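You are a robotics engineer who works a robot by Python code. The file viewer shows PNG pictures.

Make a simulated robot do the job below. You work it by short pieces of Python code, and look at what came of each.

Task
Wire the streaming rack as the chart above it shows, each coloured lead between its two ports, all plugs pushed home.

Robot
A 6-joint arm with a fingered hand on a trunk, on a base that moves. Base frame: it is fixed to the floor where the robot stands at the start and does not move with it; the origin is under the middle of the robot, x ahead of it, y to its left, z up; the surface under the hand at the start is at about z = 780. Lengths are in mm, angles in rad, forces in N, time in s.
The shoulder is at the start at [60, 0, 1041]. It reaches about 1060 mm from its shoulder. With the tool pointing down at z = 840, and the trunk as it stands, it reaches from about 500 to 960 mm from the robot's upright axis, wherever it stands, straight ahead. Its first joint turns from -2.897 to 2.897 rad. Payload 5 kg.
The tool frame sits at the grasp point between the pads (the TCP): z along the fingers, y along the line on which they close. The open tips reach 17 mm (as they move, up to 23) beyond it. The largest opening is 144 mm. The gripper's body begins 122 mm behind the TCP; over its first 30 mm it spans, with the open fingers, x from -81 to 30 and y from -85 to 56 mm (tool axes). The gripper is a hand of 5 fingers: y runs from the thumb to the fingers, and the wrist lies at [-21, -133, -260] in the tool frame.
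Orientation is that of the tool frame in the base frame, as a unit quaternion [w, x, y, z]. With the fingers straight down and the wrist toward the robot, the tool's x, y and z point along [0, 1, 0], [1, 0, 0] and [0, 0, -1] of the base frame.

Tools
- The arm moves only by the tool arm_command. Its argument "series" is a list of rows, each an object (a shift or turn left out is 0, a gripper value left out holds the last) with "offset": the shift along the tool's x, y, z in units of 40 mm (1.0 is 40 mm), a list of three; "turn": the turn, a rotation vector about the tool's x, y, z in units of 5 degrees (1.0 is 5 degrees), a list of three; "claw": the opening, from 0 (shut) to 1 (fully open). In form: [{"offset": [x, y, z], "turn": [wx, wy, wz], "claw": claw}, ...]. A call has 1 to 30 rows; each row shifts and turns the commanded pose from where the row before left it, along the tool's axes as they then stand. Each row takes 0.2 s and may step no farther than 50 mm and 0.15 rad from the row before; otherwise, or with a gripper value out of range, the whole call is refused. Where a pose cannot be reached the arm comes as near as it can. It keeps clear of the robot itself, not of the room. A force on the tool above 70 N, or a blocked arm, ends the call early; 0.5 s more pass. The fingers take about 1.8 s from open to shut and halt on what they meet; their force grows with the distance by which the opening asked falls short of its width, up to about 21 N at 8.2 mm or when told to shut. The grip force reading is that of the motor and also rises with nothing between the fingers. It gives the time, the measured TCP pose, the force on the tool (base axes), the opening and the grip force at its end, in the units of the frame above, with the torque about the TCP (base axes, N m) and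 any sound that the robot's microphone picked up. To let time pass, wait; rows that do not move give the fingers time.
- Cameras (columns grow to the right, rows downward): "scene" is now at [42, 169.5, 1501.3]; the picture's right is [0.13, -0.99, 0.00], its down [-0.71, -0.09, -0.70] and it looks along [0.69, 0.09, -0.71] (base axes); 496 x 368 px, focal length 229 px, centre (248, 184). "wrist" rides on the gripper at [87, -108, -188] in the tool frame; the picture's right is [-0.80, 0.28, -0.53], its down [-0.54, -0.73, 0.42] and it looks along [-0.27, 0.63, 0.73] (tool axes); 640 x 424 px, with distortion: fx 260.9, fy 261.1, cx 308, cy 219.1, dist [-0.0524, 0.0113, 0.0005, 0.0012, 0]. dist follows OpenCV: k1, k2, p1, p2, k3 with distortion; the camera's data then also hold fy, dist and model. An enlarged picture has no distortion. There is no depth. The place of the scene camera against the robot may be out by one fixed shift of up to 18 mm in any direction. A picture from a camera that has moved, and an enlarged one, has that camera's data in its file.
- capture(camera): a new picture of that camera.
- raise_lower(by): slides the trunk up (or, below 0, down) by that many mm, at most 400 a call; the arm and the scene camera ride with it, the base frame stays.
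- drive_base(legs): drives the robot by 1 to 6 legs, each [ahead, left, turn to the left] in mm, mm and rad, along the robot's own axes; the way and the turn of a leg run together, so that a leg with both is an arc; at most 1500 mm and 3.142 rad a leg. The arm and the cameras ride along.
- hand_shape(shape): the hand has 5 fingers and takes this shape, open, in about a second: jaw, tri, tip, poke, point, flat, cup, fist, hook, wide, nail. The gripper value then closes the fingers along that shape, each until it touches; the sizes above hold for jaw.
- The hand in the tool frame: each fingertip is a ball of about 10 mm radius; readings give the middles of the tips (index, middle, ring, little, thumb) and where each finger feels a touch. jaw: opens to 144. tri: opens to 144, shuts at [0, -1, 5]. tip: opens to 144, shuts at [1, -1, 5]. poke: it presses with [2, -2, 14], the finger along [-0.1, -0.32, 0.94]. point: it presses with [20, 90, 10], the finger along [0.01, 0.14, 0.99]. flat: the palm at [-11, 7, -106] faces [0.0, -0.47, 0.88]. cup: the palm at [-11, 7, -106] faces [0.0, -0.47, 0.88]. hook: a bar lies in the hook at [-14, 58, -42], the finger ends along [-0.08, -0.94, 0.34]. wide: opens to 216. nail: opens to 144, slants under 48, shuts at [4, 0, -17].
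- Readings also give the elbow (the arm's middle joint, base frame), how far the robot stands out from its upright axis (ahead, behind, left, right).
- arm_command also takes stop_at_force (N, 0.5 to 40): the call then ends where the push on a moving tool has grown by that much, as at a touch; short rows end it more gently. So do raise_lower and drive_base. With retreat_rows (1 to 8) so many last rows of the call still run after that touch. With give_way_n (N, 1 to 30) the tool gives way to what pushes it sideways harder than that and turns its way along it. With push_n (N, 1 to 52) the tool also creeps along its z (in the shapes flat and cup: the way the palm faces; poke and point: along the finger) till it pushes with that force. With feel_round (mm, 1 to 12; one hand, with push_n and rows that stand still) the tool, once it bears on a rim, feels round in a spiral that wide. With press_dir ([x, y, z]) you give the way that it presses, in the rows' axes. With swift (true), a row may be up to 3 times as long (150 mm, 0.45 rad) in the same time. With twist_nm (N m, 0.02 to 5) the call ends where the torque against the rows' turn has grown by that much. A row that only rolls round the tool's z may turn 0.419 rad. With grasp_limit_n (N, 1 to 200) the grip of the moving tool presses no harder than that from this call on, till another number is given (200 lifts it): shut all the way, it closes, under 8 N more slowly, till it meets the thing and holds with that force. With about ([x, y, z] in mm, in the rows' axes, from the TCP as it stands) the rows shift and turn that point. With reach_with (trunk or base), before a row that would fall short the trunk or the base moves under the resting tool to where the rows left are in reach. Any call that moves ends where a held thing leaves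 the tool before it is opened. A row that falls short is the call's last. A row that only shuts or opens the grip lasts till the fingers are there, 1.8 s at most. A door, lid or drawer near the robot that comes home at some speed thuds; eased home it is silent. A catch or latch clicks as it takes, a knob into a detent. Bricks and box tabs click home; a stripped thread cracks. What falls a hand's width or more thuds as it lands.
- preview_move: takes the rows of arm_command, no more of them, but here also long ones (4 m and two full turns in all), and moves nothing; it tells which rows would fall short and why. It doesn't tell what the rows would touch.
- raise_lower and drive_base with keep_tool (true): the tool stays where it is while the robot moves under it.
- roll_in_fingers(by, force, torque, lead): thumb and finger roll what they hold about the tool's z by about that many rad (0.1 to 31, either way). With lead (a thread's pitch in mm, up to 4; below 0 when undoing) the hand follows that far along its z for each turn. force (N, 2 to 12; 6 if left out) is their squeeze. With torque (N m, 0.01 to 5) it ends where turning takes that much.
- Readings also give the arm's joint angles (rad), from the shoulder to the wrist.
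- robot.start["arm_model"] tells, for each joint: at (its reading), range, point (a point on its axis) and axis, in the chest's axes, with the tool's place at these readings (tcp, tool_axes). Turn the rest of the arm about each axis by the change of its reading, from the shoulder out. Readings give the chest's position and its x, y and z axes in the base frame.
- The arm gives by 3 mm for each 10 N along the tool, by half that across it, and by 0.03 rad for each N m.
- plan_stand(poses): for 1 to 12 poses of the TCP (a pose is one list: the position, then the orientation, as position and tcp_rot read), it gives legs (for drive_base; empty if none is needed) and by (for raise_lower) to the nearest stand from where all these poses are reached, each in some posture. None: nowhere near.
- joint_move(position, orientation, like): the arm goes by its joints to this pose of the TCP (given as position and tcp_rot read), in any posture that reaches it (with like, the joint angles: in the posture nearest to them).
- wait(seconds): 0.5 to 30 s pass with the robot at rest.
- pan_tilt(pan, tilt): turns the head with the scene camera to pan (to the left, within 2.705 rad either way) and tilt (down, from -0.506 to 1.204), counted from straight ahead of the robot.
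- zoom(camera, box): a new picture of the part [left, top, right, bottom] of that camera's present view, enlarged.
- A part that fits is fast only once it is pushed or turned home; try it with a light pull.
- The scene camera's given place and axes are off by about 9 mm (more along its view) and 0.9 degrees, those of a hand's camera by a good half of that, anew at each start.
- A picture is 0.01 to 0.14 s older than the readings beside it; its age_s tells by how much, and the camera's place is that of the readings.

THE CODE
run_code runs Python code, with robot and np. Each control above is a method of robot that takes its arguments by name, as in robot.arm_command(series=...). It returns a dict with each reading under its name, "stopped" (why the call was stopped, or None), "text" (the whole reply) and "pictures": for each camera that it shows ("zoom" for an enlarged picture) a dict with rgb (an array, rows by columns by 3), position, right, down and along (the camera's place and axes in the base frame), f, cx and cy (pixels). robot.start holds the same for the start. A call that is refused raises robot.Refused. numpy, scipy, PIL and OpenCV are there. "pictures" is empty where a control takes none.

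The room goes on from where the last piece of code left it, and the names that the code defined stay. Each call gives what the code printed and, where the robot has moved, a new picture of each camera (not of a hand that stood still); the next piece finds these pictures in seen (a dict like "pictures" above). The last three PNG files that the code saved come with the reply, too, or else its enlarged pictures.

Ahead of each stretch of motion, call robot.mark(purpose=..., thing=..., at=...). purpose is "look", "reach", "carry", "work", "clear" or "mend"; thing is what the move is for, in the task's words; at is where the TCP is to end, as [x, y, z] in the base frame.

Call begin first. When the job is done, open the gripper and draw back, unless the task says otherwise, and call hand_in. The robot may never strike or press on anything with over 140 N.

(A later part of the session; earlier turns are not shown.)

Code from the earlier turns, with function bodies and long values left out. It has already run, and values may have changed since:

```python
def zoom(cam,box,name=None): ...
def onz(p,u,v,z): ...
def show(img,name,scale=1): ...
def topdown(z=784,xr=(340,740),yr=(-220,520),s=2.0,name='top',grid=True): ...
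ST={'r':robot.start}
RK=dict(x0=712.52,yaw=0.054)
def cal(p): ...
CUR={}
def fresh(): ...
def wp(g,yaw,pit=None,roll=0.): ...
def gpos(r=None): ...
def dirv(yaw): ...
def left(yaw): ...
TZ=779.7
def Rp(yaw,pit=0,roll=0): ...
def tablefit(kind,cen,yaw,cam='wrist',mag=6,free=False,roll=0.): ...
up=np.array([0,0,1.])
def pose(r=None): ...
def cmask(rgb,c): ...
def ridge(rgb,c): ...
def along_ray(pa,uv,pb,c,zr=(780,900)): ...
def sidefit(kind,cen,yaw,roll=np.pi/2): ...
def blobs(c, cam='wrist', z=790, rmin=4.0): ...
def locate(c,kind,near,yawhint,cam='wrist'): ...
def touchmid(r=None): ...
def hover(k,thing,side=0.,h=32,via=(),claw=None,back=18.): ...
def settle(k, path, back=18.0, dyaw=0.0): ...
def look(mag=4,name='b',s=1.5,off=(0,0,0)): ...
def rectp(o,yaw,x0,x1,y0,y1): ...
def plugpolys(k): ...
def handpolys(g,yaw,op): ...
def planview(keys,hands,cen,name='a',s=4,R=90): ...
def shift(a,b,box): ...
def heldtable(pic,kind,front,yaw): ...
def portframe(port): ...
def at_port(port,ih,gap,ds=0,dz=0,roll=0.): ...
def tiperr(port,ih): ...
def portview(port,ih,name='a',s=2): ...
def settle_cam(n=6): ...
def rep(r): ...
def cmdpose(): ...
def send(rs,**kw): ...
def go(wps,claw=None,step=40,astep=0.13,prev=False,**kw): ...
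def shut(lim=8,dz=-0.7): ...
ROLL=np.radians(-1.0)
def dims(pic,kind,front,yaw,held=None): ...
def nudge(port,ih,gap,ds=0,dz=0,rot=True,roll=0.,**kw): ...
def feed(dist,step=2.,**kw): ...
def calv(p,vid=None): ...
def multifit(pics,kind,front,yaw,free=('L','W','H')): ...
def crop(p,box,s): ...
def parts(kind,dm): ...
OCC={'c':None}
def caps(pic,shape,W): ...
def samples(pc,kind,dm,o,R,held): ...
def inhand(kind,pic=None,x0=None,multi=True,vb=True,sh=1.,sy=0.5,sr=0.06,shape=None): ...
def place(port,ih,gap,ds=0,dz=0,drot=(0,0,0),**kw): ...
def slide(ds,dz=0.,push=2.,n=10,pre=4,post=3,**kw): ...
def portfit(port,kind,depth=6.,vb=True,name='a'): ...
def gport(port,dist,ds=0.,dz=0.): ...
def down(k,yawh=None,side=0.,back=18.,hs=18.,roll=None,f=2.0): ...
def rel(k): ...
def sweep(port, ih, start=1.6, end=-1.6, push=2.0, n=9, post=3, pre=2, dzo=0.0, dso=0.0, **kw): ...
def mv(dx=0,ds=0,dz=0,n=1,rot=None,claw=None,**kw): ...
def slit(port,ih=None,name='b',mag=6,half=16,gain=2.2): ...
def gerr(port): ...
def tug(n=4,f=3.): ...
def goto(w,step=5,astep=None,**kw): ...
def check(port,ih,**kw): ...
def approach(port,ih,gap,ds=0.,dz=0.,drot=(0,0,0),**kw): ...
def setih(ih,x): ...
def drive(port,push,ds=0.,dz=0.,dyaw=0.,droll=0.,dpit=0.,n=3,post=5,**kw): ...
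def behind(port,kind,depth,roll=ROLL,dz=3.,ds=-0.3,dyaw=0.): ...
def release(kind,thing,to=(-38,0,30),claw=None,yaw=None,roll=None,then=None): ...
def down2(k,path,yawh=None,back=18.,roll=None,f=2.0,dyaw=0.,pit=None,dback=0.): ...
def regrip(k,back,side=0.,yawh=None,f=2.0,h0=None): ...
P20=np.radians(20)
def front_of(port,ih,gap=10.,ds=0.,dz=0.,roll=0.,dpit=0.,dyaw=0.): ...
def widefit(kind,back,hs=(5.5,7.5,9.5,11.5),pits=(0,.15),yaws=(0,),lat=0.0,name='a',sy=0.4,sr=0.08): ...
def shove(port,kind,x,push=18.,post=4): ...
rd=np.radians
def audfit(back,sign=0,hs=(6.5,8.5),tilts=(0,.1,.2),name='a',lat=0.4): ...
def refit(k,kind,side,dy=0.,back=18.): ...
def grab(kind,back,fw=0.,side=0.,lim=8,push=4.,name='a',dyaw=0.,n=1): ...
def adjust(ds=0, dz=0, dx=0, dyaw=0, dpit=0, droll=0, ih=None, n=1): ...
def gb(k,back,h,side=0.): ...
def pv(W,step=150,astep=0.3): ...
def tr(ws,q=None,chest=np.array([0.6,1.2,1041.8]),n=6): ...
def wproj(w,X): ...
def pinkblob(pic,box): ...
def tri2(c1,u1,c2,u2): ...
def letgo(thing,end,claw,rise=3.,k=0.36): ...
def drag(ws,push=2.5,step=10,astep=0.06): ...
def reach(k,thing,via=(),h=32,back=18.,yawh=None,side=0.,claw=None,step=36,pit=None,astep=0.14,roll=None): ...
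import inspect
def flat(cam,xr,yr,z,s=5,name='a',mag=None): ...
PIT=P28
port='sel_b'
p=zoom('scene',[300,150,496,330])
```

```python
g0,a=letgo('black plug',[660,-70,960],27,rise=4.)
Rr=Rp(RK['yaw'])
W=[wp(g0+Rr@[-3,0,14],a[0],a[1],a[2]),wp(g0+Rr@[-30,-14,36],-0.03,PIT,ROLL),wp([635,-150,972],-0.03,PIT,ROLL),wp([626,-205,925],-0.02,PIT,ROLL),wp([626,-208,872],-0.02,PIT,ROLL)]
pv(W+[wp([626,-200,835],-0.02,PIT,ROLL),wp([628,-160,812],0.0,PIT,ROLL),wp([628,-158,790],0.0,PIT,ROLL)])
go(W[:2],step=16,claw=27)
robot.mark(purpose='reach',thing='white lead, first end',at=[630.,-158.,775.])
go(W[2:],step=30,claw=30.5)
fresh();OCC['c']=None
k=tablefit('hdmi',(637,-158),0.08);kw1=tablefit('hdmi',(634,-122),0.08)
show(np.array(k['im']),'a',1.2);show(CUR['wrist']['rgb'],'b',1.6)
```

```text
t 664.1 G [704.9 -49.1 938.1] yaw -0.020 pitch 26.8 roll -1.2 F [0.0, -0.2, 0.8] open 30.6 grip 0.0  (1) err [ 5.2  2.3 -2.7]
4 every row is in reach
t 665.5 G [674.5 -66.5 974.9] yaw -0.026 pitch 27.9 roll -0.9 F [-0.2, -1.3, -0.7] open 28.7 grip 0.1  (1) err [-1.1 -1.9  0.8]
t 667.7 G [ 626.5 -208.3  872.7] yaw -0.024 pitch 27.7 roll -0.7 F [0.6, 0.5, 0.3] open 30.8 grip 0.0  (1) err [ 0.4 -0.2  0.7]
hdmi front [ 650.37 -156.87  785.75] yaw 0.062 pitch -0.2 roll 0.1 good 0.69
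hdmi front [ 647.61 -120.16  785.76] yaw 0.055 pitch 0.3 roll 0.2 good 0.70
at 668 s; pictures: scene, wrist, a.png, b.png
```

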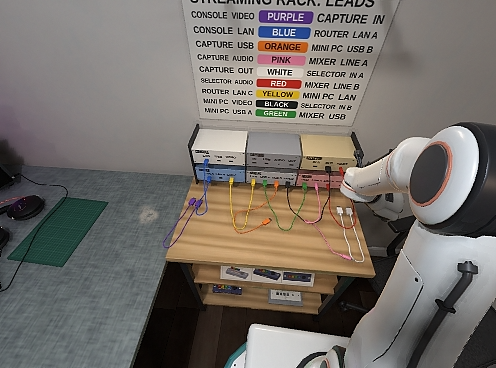

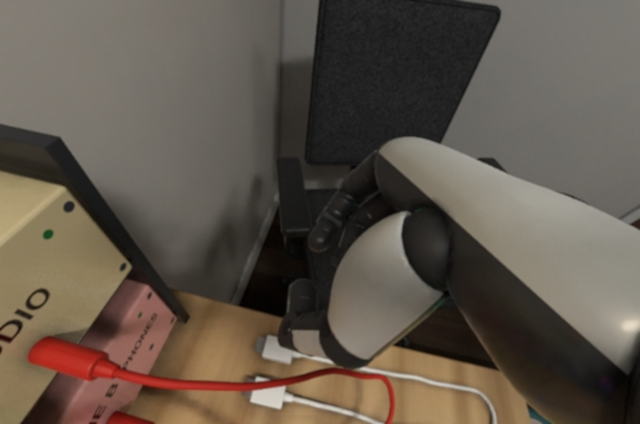

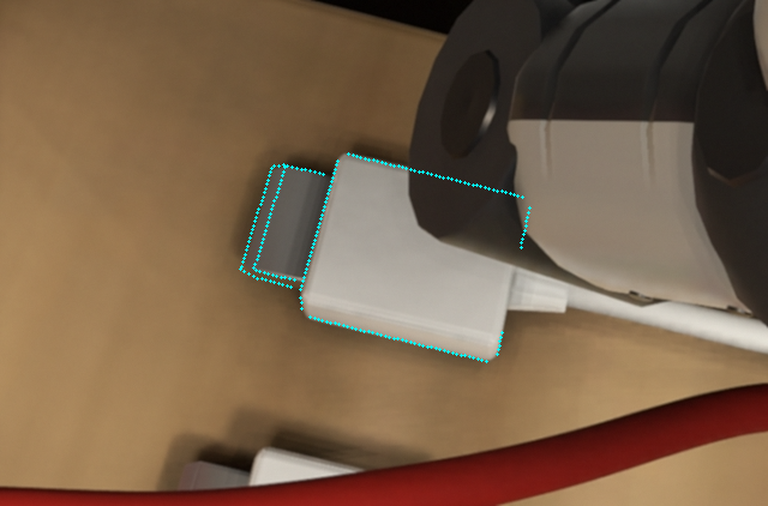

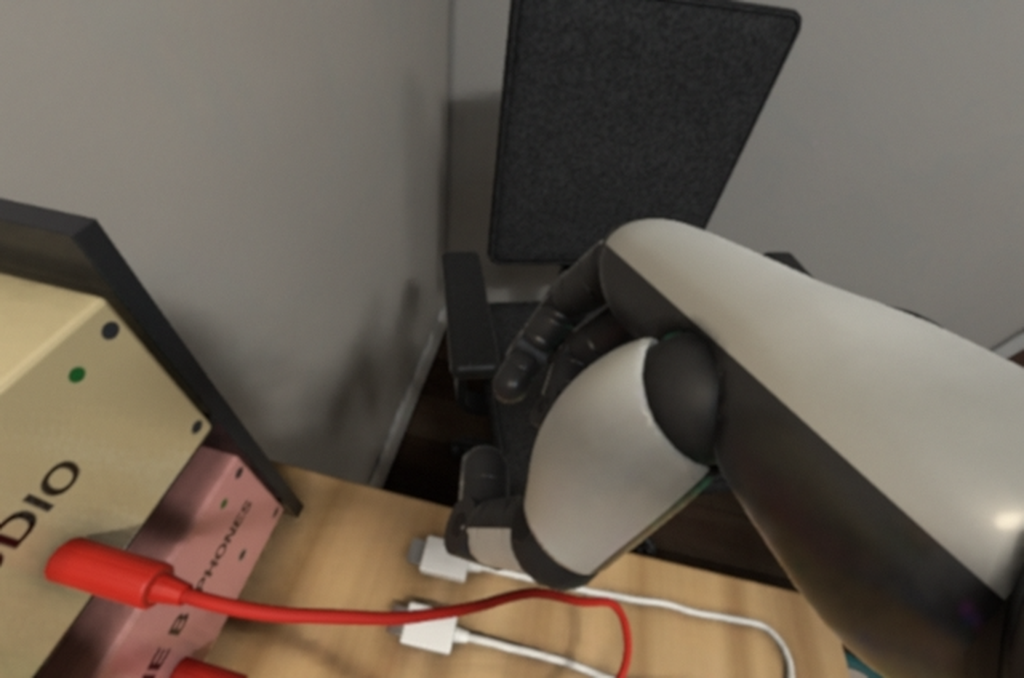

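```python
import linecache
ks=list(linecache.cache.keys());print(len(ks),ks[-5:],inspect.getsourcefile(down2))
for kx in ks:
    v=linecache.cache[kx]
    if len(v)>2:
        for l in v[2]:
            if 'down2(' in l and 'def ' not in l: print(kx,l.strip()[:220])
```

```text
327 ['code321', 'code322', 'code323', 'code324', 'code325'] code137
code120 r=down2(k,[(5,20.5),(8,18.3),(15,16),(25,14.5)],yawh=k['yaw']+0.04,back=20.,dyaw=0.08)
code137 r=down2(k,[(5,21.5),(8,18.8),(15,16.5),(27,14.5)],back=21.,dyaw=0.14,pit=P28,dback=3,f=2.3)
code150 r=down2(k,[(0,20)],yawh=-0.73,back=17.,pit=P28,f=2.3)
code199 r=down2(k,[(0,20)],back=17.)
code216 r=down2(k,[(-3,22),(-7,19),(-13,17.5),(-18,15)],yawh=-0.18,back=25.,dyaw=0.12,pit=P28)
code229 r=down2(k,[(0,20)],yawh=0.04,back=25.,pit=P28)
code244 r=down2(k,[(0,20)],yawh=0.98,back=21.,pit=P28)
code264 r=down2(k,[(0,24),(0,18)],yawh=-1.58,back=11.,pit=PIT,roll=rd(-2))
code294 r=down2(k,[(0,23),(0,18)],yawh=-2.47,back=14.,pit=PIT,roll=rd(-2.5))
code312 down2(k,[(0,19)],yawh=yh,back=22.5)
at 668 s; pictures: none, as the robot has not moved
```

```python
kw2=k;yw=0.055
c1=kw1['front']-19*dirv(yw);c1[2]=TZ
gt=c1-25.5*left(yw)
robot.mark(purpose='reach',thing='white lead, inner plug',at=[float(x) for x in wp(gt+up*24,yw,PIT,rd(-2))[0]])
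go([wp([627,-196,840],0.0,PIT,ROLL),wp(gt+[0,-18,40],0.04,PIT,rd(-2)),wp(gt+up*31,yw,PIT,rd(-2))],step=16,claw=30.5)
fresh();OCC['c']=None;show(CUR['wrist']['rgb'],'b',1.6);look(4,'a',1.3,off=(0,15,-20))
p,R=pose();print([np.round(p+R@np.array(ST['r']['fingertips'][i])-[0,0,TZ],1) for i in (0,4)],c1)
```

```text
t 669.5 G [ 631.1 -146.9  809.9] yaw 0.053 pitch 27.8 roll -1.8 F [0.8, 0.1, -0.1] open 30.8 grip 0.1  (1) err [ 1.  -0.2 -0.8]
[array([ 633.4, -172.4,   31.4]), array([ 629.7, -120.5,   30.5])] [ 628.64 -121.2   779.7 ]
at 670 s; pictures: scene, wrist, b.png, a.png
```

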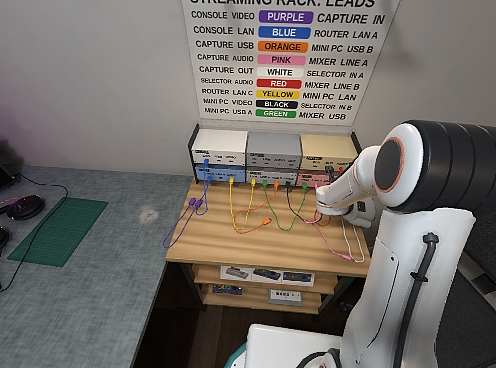

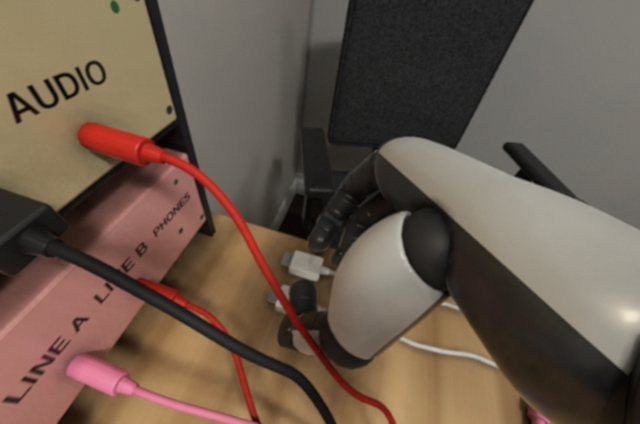

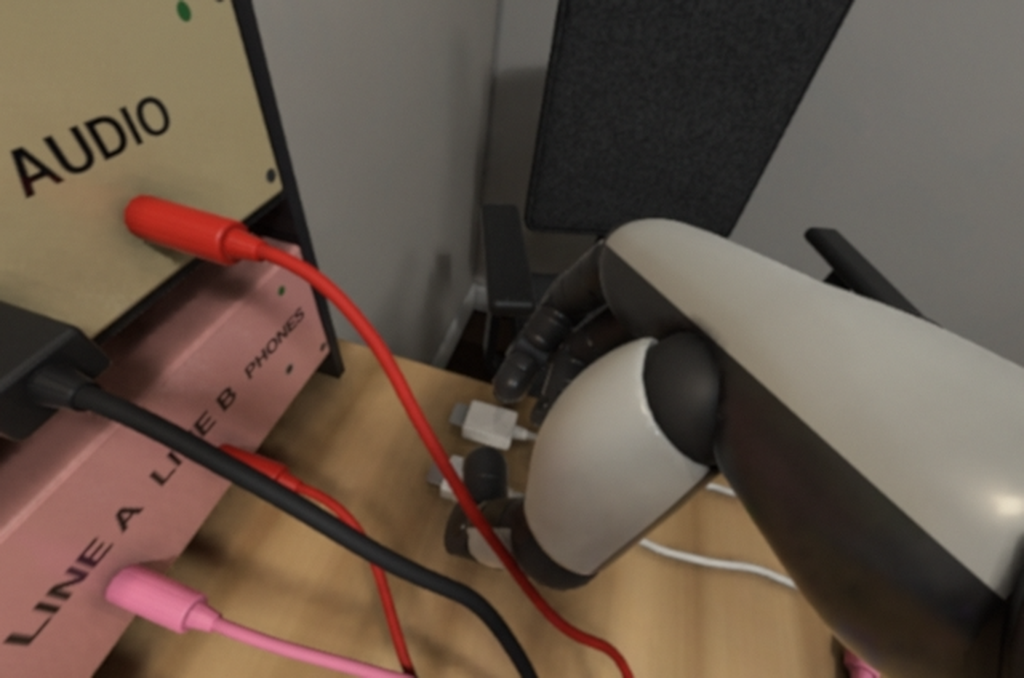

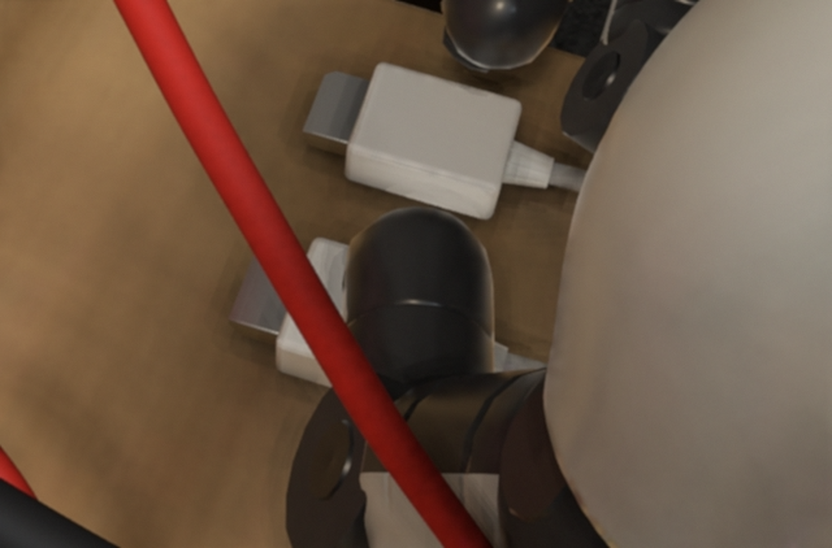

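```python
gt=gt+[-1,-2.5,0]
go([wp(gt+up*26,yw,PIT,rd(-2)),wp(gt+up*19,yw,PIT,rd(-2))],step=4.5,stop_at_force=1.3)
print(gpos()[2]-TZ)
ge=gpos()+[-125,0,0]
robot.mark(purpose='work',thing='white lead, inner plug',at=[float(x) for x in wp(ge,yw,PIT,rd(-2))[0]])
drag([wp(gpos()+[-60,0,0],yw,PIT,rd(-2))],push=2.0,step=12)
fresh();show(CUR['wrist']['rgb'],'b',1.6);topdown(xr=(300,740),yr=(-260,140),s=2.2,name='a')
```

```text
t 670.9 G [ 629.6 -149.1  803.3] yaw 0.055 pitch 27.7 roll -1.6 F [-0.1, -0.1, 0.8] open 30.9 grip 0.1 STOP (1) err 
   > stopped in row 4: the force on the tool changed by as much as was asked
23.6187409675872
t 672.2 G [ 579.6 -148.4  802.9] yaw 0.058 pitch 27.8 roll -1.7 F [0.1, 0.2, 1.1] open 30.9 grip 0.1  (1) err 
   > out of reach, approached as far as the arm can: row 5 (row 5: joint 6 at its end (1 is at the shoulder); short by 5.0 mm and 0.0 rad)
at 672 s; pictures: scene, wrist, b.png, a.png
```

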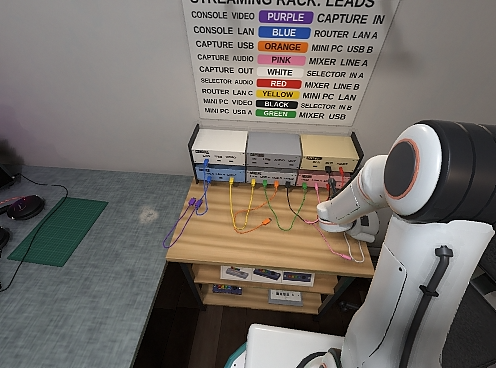

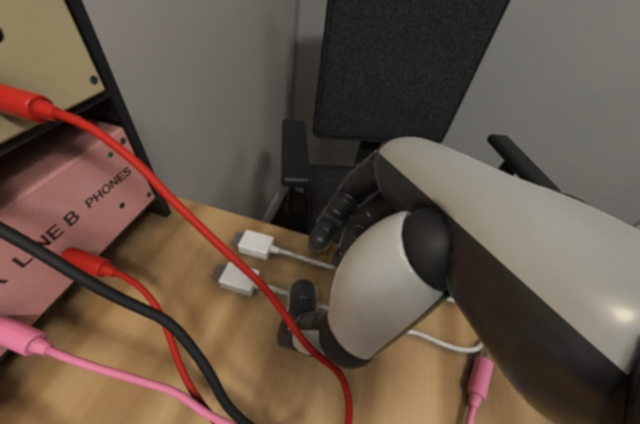

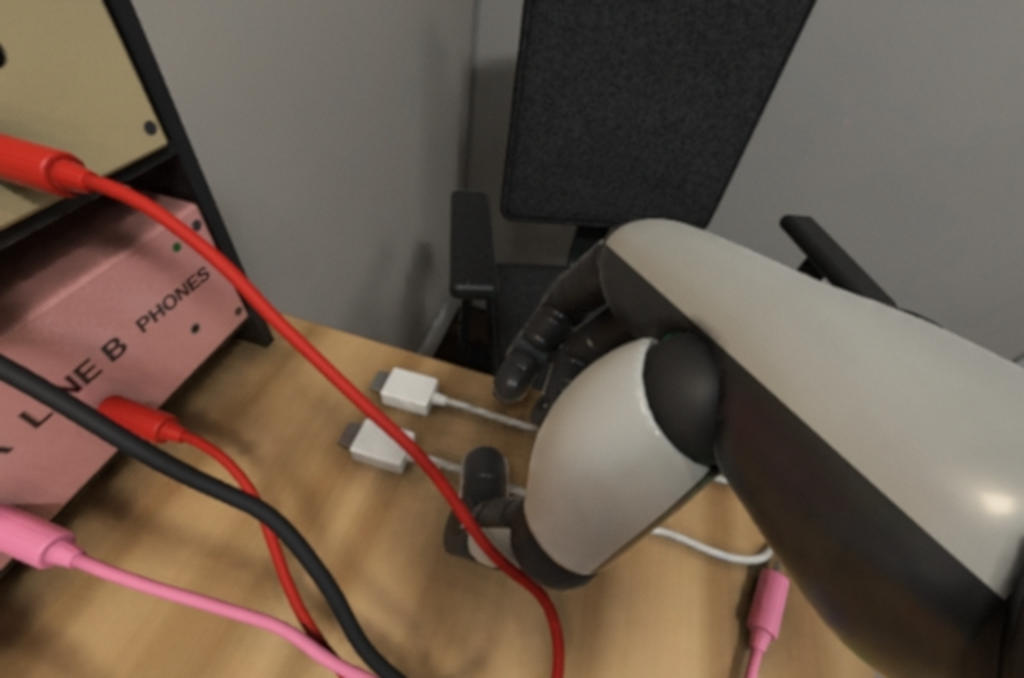

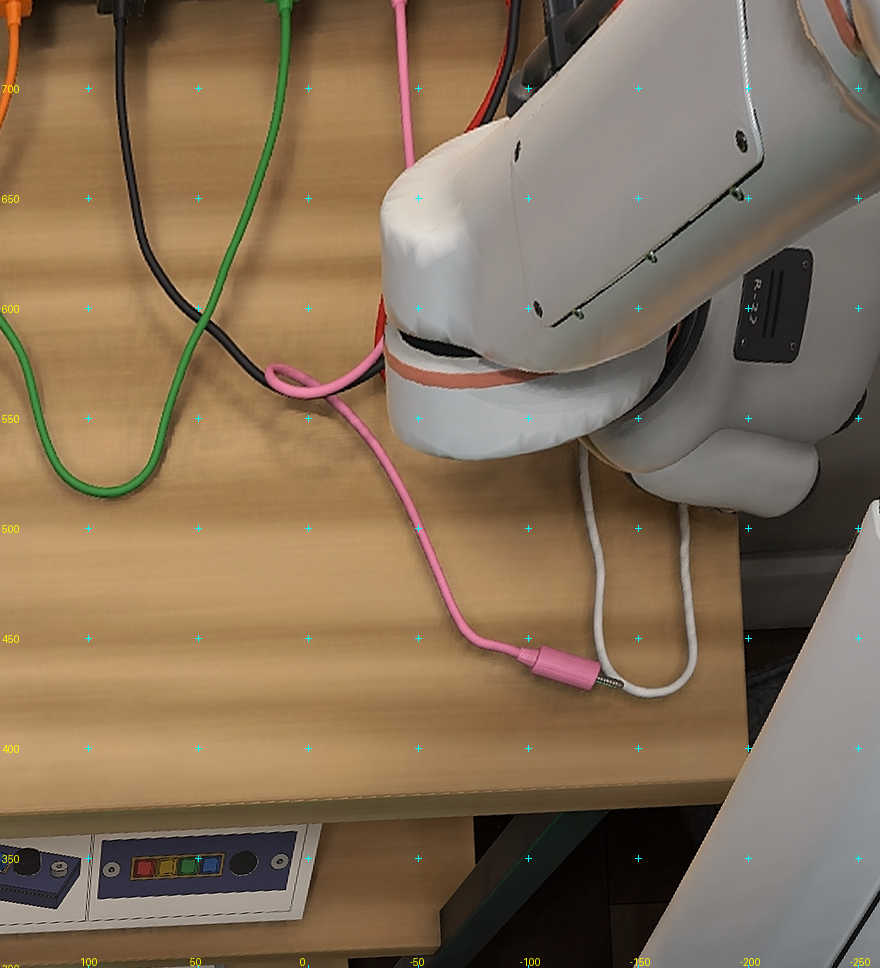

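```python
qc=np.array(ST['r']['joint angles']) if 'joint angles' in ST['r'] else None
print([k_ for k_ in ST['r'].keys()])
print(ST['r']['text'])
am=robot.start['arm_model'];print([ (j['range']) for j in am['joints']] if 'joints' in am else am)
```

```text
['stopped', 'text', 'time', 'position', 'tcp_rot', 'contact_force', 'torque', 'opening', 'grasp_force', 'shape', 'fingertips', 'joint angles', 'elbow', 'out of reach, approached as far as the arm can', "joints allow a turn about the tool's z of", 'trunk travel left (down, up)', 'robot x, y, heading', 'stands out', 'chest position', 'chest axes', 'head pan, tilt', 'pictures']
time: 672.2
position: [586.3, -148.5, 787.2]
tcp_rot: [0.008, 0.97, 0.031, 0.241]
contact_force: [0.1, 0.2, 1.1]
torque: [-0.01, 0.01, -0.01]
opening: 30.9
grasp_force: 0.1
shape: nail
fingertips: [[3.8, 25.4, -16.5], [-12.5, -5.6, -67.1], [-35.5, -9.8, -77.4], [-51.3, -12.0, -87.6], [3.3, -26.6, -17.6]]
joint angles: [0.042, 0.375, 0.0, 2.321, -1.922, 0.735, 3.026]
elbow: [224.6, -7.6, 1357.7]
out of reach, approached as far as the arm can: row 5 (row 5: joint 6 at its end (1 is at the shoulder); short by 5.0 mm and 0.0 rad)
joints allow a turn about the tool's z of: [4.887, 0.0]
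trunk travel left (down, up): [-451.0, 139.0]
robot x, y, heading: [0.3, 3.3, -0.001]
stands out: [597.0, 319.0, 319.0, 319.0]
chest position: [1.5, 0.5, 1042.4]
chest axes: [[1.0, 0.0, -0.0007], [0.0, 1.0, -0.0002], [0.0007, 0.0002, 1.0]]
head pan, tilt: [0.129, 0.796]
{'at': [0.17226, -0.33667, 0.0, 1.92597, -0.15917, 1.0739, -0.50684], 'range': [[-2.86234, 2.86234], [-1.46608, 2.05949], [0.0, 0.0], [0.03491, 2.56563], [-2.86234, 2.86234], [-2.86234, 2.86234], [-3.00197, 3.00197]], 'point': [[59.7, -0.3, -171.4], [59.7, -0.3, 0.3], [25.1, 5.6, 100.4], [-19.2, 13.2, 347.0], [110.9, -9.4, 383.8], [385.7, -57.2, 378.7], [427.8, -57.2, 322.8]], 'axis': [[0.0003, 0.0003, -1.0], [0.1713, 0.9852, 0.0004], [0.0, 0.0, 0.0], [0.1713, 0.9852, 0.0004], [0.985, -0.1713, -0.0182], [0.6367, 0.7571, -0.146], [0.6021, 0.0002, -0.7984]], 'slides': [False, False, False, False, False, False, False], 'tcp': [519.1, -35.8, 118.6], 'tool_axes': [[0.0, 1.0, 0.0003], [1.0, 0.0, 0.0004], [0.0004, 0.0003, -1.0]]}
at 672 s; pictures: none, as the robot has not moved
```

```python
qc=np.array(ST['r']['joint angles']);ch=np.array(ST['r']['chest position'])
import itertools
for x in (578,520,460):
    for pit in (10,20,28):
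        s=''
        for y_ in (0.3,0.05,-0.2,-0.5,-0.9,-1.3):
            q,e=tr([wp([x,-148,796],y_,rd(pit),rd(-2))],chest=ch,n=6);s+=' %5.2f/%4.2f(%.0f)'%(q[6],q[3],e)
        print(x,pit,s)
```

```text
578 10   2.32/2.22(0)  2.28/2.12(0)  2.27/2.00(0)  2.28/1.84(0)  2.32/1.61(0)  2.40/1.39(0)
578 20   2.84/2.33(0)  2.70/2.24(0)  2.63/2.13(0)  2.59/1.96(0)  2.57/1.71(0)  2.60/1.45(0)
578 28   3.00/2.35(22)  3.00/2.31(7)  2.94/2.21(1)  2.84/2.04(0)  2.77/1.77(0)  2.75/1.48(0)
520 10   2.45/2.39(0)  2.39/2.30(0)  2.37/2.19(0)  2.38/2.04(0)  2.42/1.83(0)  2.50/1.64(0)
520 20   2.97/2.50(2)  2.82/2.42(0)  2.74/2.31(0)  2.69/2.15(0)  2.68/1.92(0)  2.70/1.69(0)
520 28   3.00/2.50(33)  3.00/2.46(18)  3.00/2.38(6)  2.95/2.22(0)  2.88/1.97(0)  2.86/1.72(0)
460 10   2.57/2.57(1)  2.50/2.48(0)  2.47/2.37(0)  2.47/2.23(0)  2.50/2.04(0)  2.58/1.87(0)
460 20   2.88/2.57(28)  2.89/2.57(7)  2.85/2.49(0)  2.79/2.33(0)  2.77/2.12(0)  2.80/1.91(0)
460 28   3.00/2.57(51)  3.00/2.57(32)  3.00/2.53(18)  3.00/2.39(8)  2.98/2.17(0)  2.96/1.93(0)
at 672 s; pictures: none, as the robot has not moved
```

```python
ST['cmd']=None;yw=-0.1
gt=np.array([580,-124.5,TZ])-27.5*left(yw)
go([wp(gt+up*21,yw,P20,rd(-2))],step=10,astep=0.08)
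go([wp(gt+up*13,yw,P20,rd(-2))],step=4,stop_at_force=2.0)
p,R=pose();print(gpos()[2]-TZ,[np.round(p+R@np.array(ST['r']['fingertips'][i])-[0,0,TZ],1) for i in (0,4)])
fresh();look(4,'a',1.3,off=(0,15,-10))
```

```text
t 673.3 G [ 578.5 -150.2  800.1] yaw -0.105 pitch 20.5 roll -2.5 F [0.1, 0.8, -0.1] open 30.9 grip 0.0  (1) err [ 1.4  1.5 -0.5]
t 674.7 G [ 578.6 -151.7  795.1] yaw -0.106 pitch 20.4 roll -2.5 F [0.5, -0.5, 1.2] open 30.9 grip 0.0 STOP (1) err 
   > stopped in row 4: the force on the tool changed by as much as was asked
15.385507279310787 [array([ 576.8, -177.3,   16.8]), array([ 581. , -126. ,   14.9])]
at 675 s; pictures: scene, wrist, a.png
```

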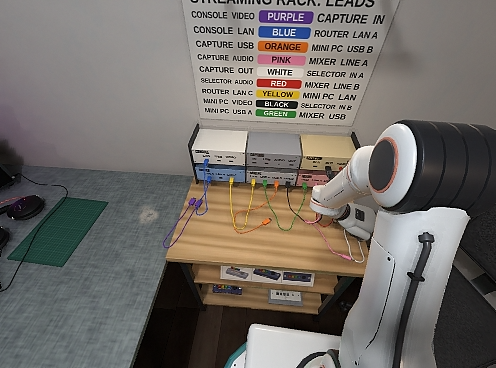

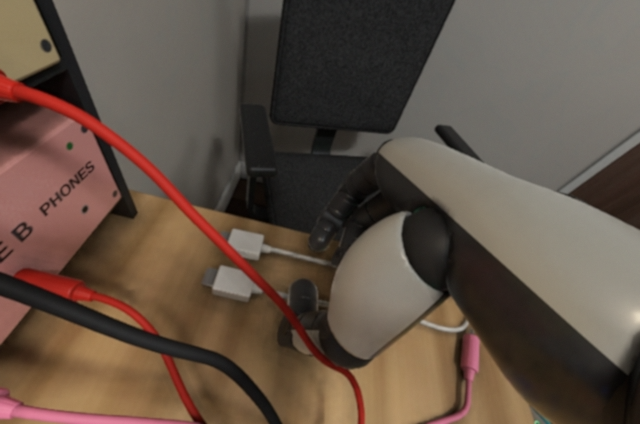

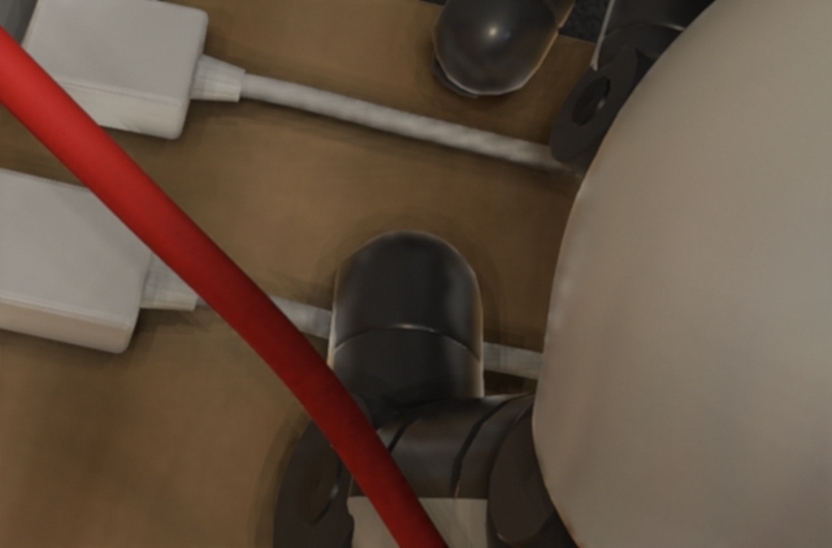

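```python
g0=gpos()
drag([wp(g0+[-62,0,0],-0.14,P20,rd(-2))],push=3.0,step=12)
fresh();show(CUR['wrist']['rgb'],'b',1.6);topdown(xr=(300,740),yr=(-260,140),s=2.2,name='a')
```

```text
t 676.5 G [ 515.9 -151.6  795.4] yaw -0.134 pitch 19.9 roll -1.8 F [1.2, -1.6, 2.9] open 31.3 grip 0.0  (2) err
at 677 s; pictures: scene, wrist, b.png, a.png
```

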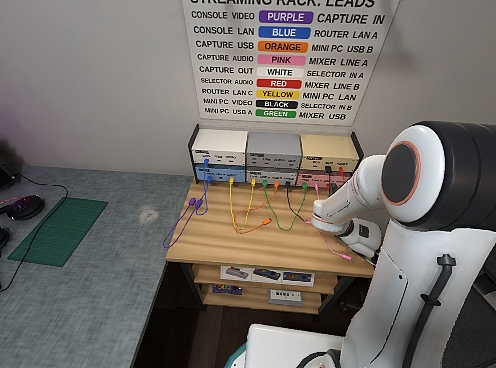

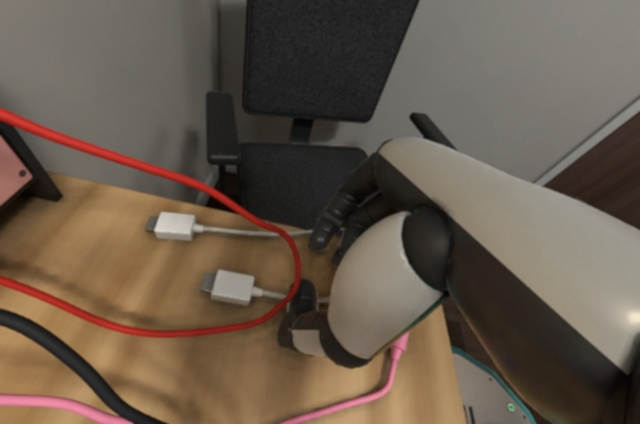

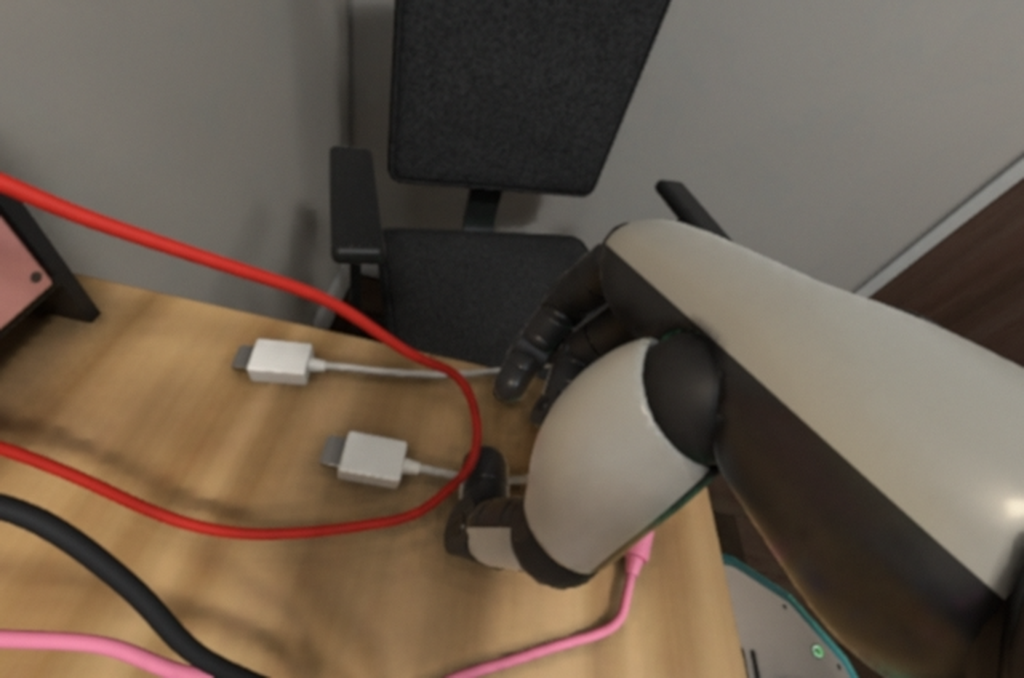

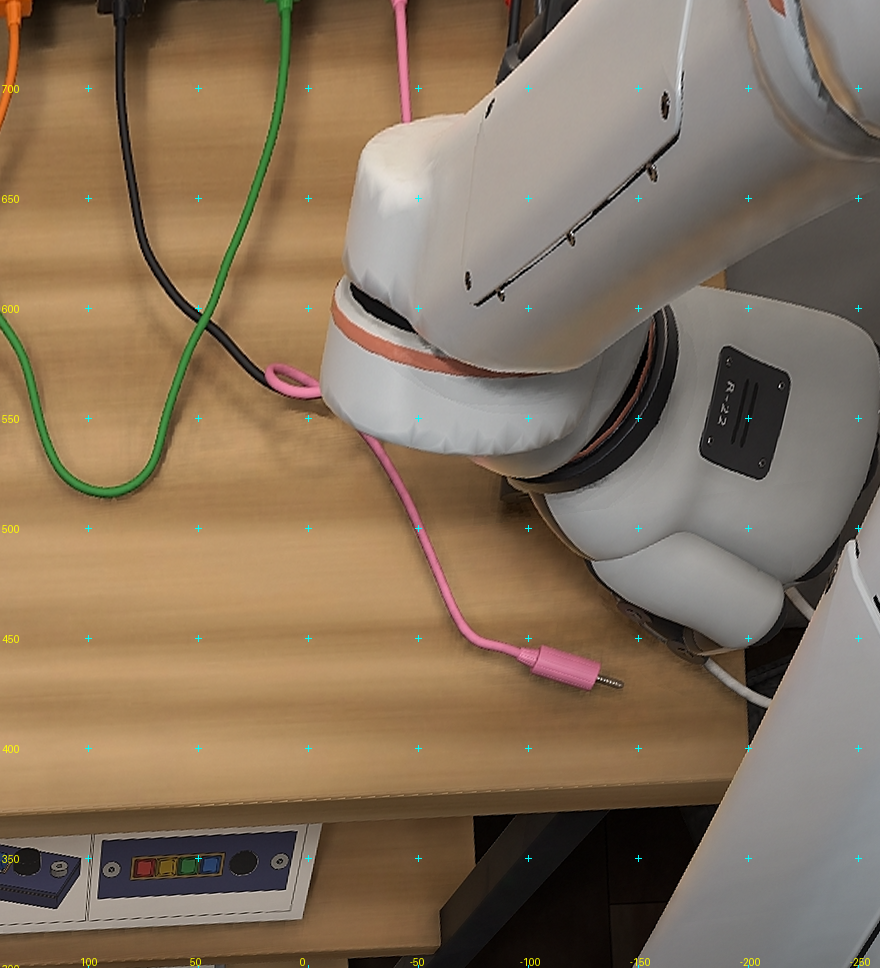

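```python
g0=gpos()
drag([wp(g0+[-52,28,0],-0.22,P20,rd(-2))],push=2.5,step=12)
fresh();show(CUR['wrist']['rgb'],'b',1.6);topdown(xr=(300,740),yr=(-300,140),s=2.2,name='a')
OCC['c']=None;k=tablefit('hdmi',(517,-112),-0.25)
```

```text
t 678.6 G [ 463.1 -123.4  794.4] yaw -0.221 pitch 20.2 roll -1.9 F [0.2, 0.1, 2.1] open 31.7 grip 0.1  (1) err 
hdmi front [ 537.21 -117.77  785.71] yaw -0.410 pitch -0.2 roll 0.0 good 0.17
at 679 s; pictures: scene, wrist, b.png, a.png
```

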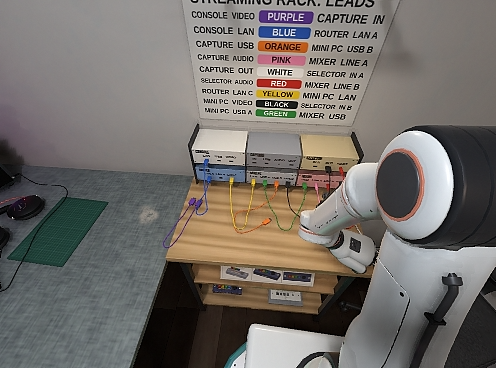

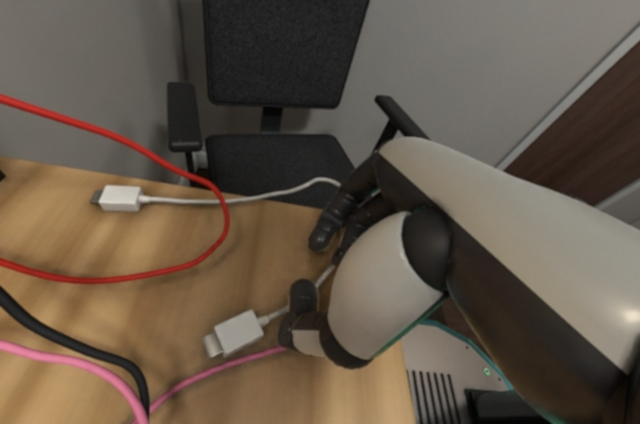

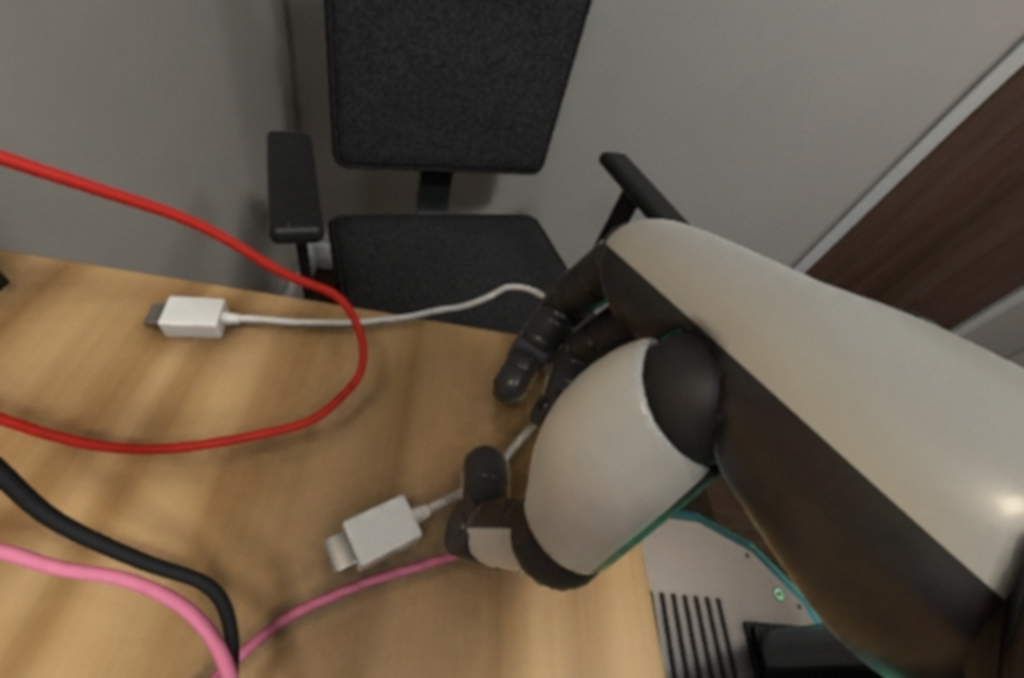

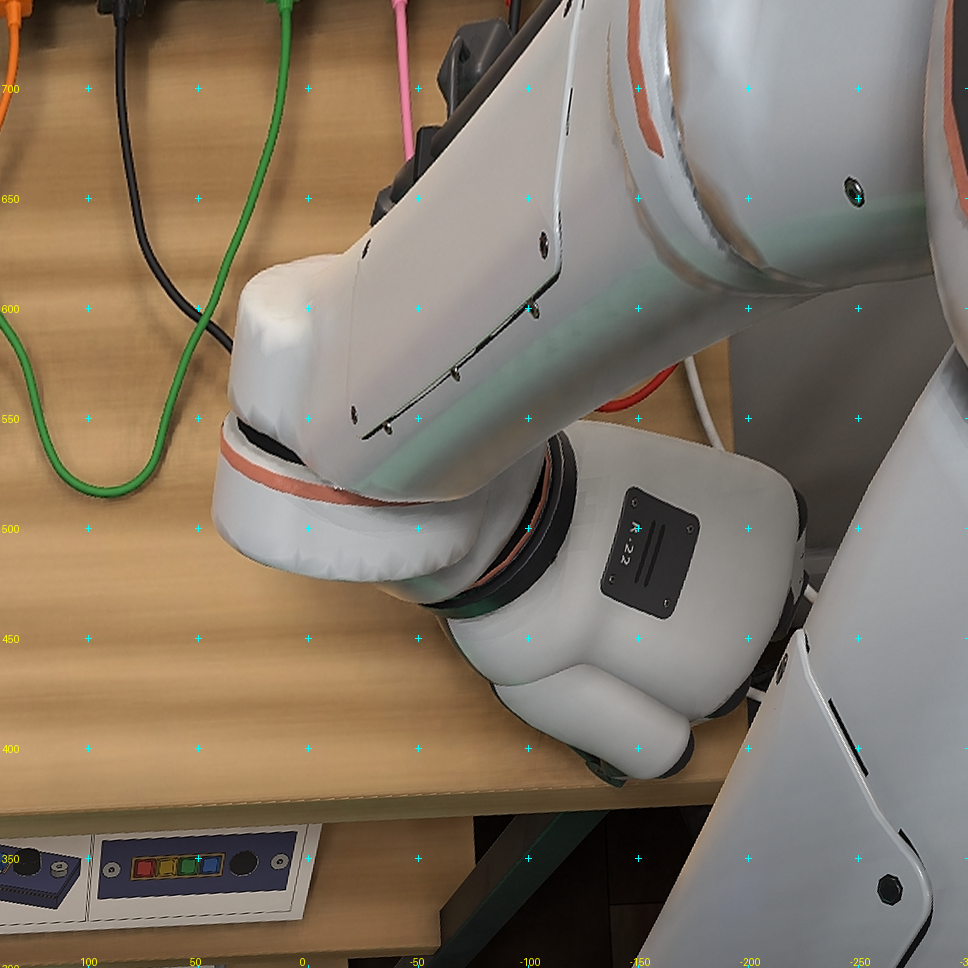

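```python
pc=cal(CUR['wrist']);c=onz(pc,238,330,TZ+10);b=onz(pc,263,320,TZ+6);print(c,b)
k=tablefit('hdmi',c[:2],0.45);show(np.array(k['im']),'a',1.2)
flat('wrist',(380,680),(-240,40),TZ+3,s=3.2,name='b')
qc=np.array(ST['r']['joint angles']);ch=np.array(ST['r']['chest position'])
for pit in (15,20,24,28):
    s=''
    for y_ in (0.6,0.45,0.3,0.15,0):
        q,e=tr([wp(gb(k,21,12),y_,rd(pit),ROLL)],chest=ch,n=6);s+=' %5.2f/%4.2f(%.0f)'%(q[6],q[3],e)
    print(pit,s)
```

```text
[510.15 -66.37 789.7 ] [494.33 -76.64 785.7 ]
hdmi front [520.78 -58.14 785.78] yaw 0.599 pitch 0.5 roll 0.2 good 0.95
15   2.86/2.57(2)  2.77/2.54(0)  2.70/2.49(0)  2.65/2.44(0)  2.63/2.37(0)
20   3.00/2.57(15)  3.00/2.57(6)  2.94/2.55(0)  2.87/2.49(0)  2.83/2.43(0)
24   3.00/2.57(31)  3.00/2.57(21)  3.00/2.56(12)  3.00/2.52(5)  2.99/2.47(0)
28   3.00/2.57(48)  3.00/2.57(38)  3.00/2.56(29)  3.00/2.52(22)  3.00/2.47(16)
at 679 s; pictures: a.png, b.png
```

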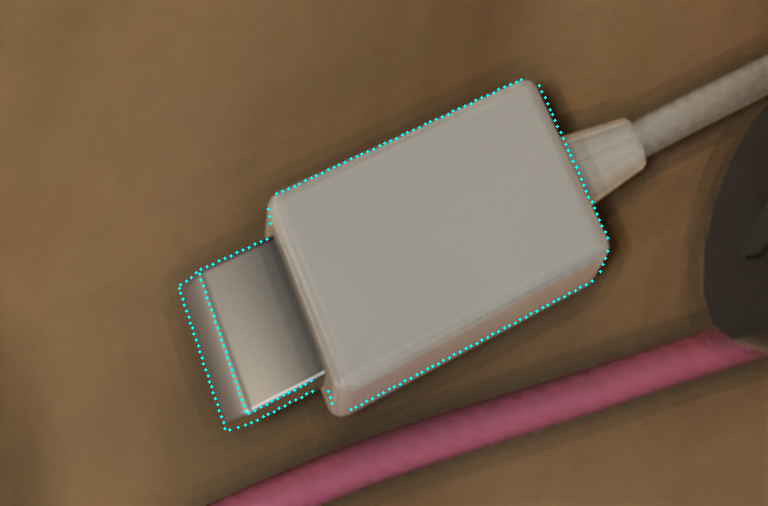

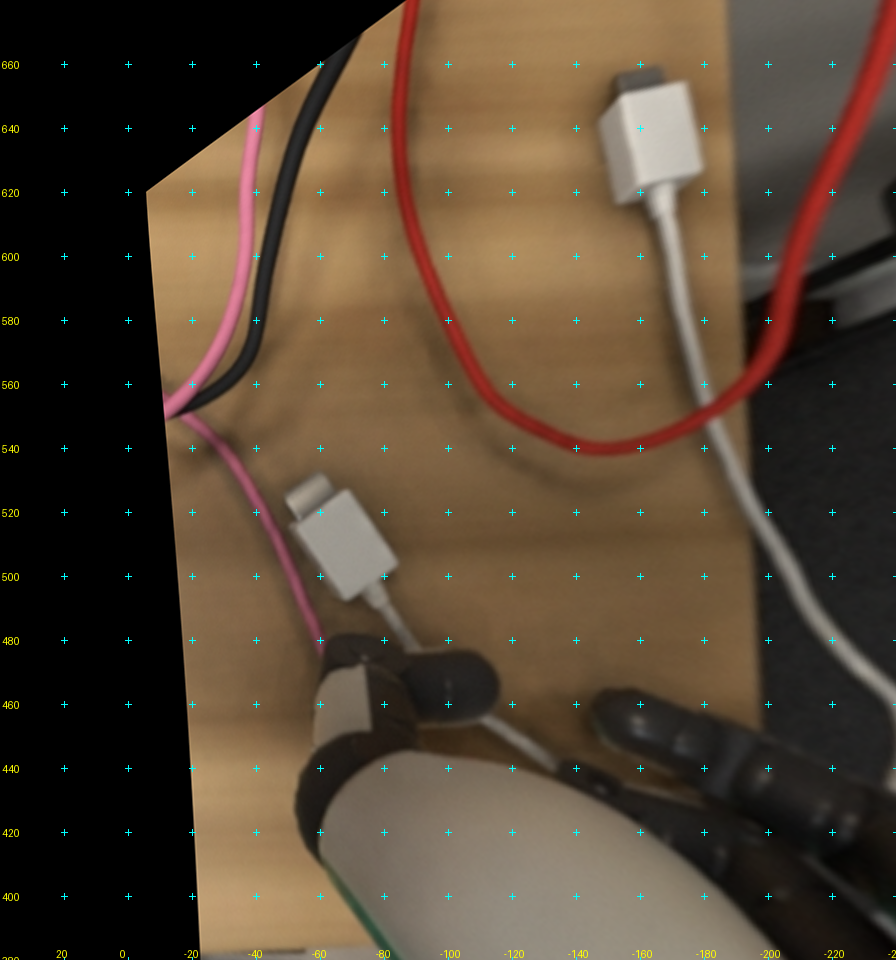

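```python
p,R=pose();th=p+R@np.array(ST['r']['fingertips'][4]);g0=gpos()
drag([wp(g0+[-2,-22,0],-0.22,P20,rd(-2))],push=2.0,step=8)
fresh();pc=cal(CUR['wrist']);flat('wrist',(380,680),(-240,40),TZ+3,s=3.2,name='b')
```

```text
t 680.0 G [ 461.9 -144.8  795.1] yaw -0.217 pitch 19.9 roll -1.8 F [0.1, 1.8, 2.0] open 32.3 grip 0.0  (1) err
at 680 s; pictures: scene, wrist, b.png
```

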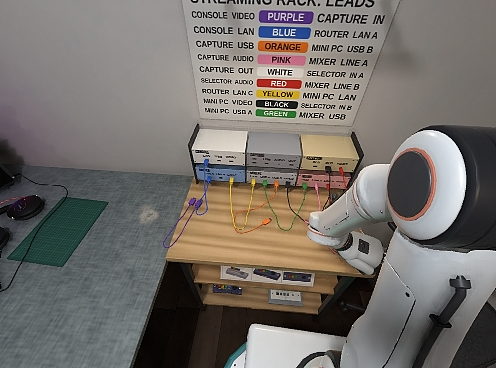

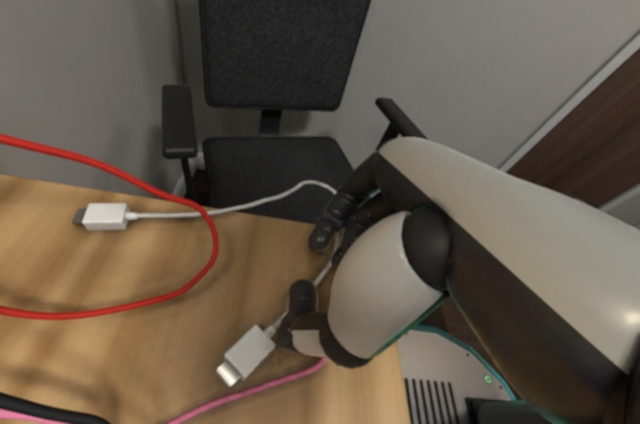

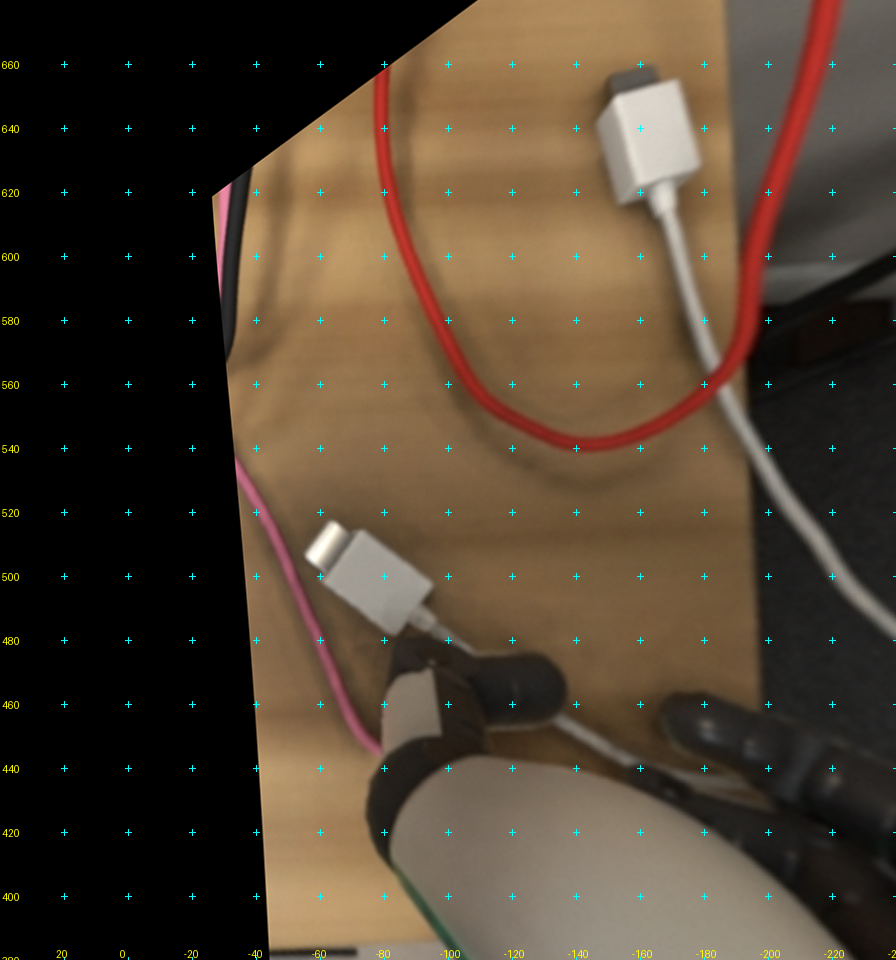

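```python
ST['cmd']=None;g0=gpos();PIT=rd(18)
robot.mark(purpose='reach',thing='white lead, first end',at=[495.,-85.,775.])
go([wp(g0+[1,0,12],-0.2,P20,rd(-2)),wp([490,-98,TZ+34],0.2,PIT,ROLL)],step=18,astep=0.11,claw=30.5)
fresh();flat('wrist',(380,680),(-240,40),TZ+3,s=3.2,name='b')
```

```text
t 681.5 G [491.  -98.2 813.3] yaw 0.194 pitch 17.8 roll -1.2 F [0.3, -0.1, -0.4] open 30.9 grip 0.0  (1) err [ 0.9 -0.3 -0.4]
at 682 s; pictures: scene, wrist, b.png
```

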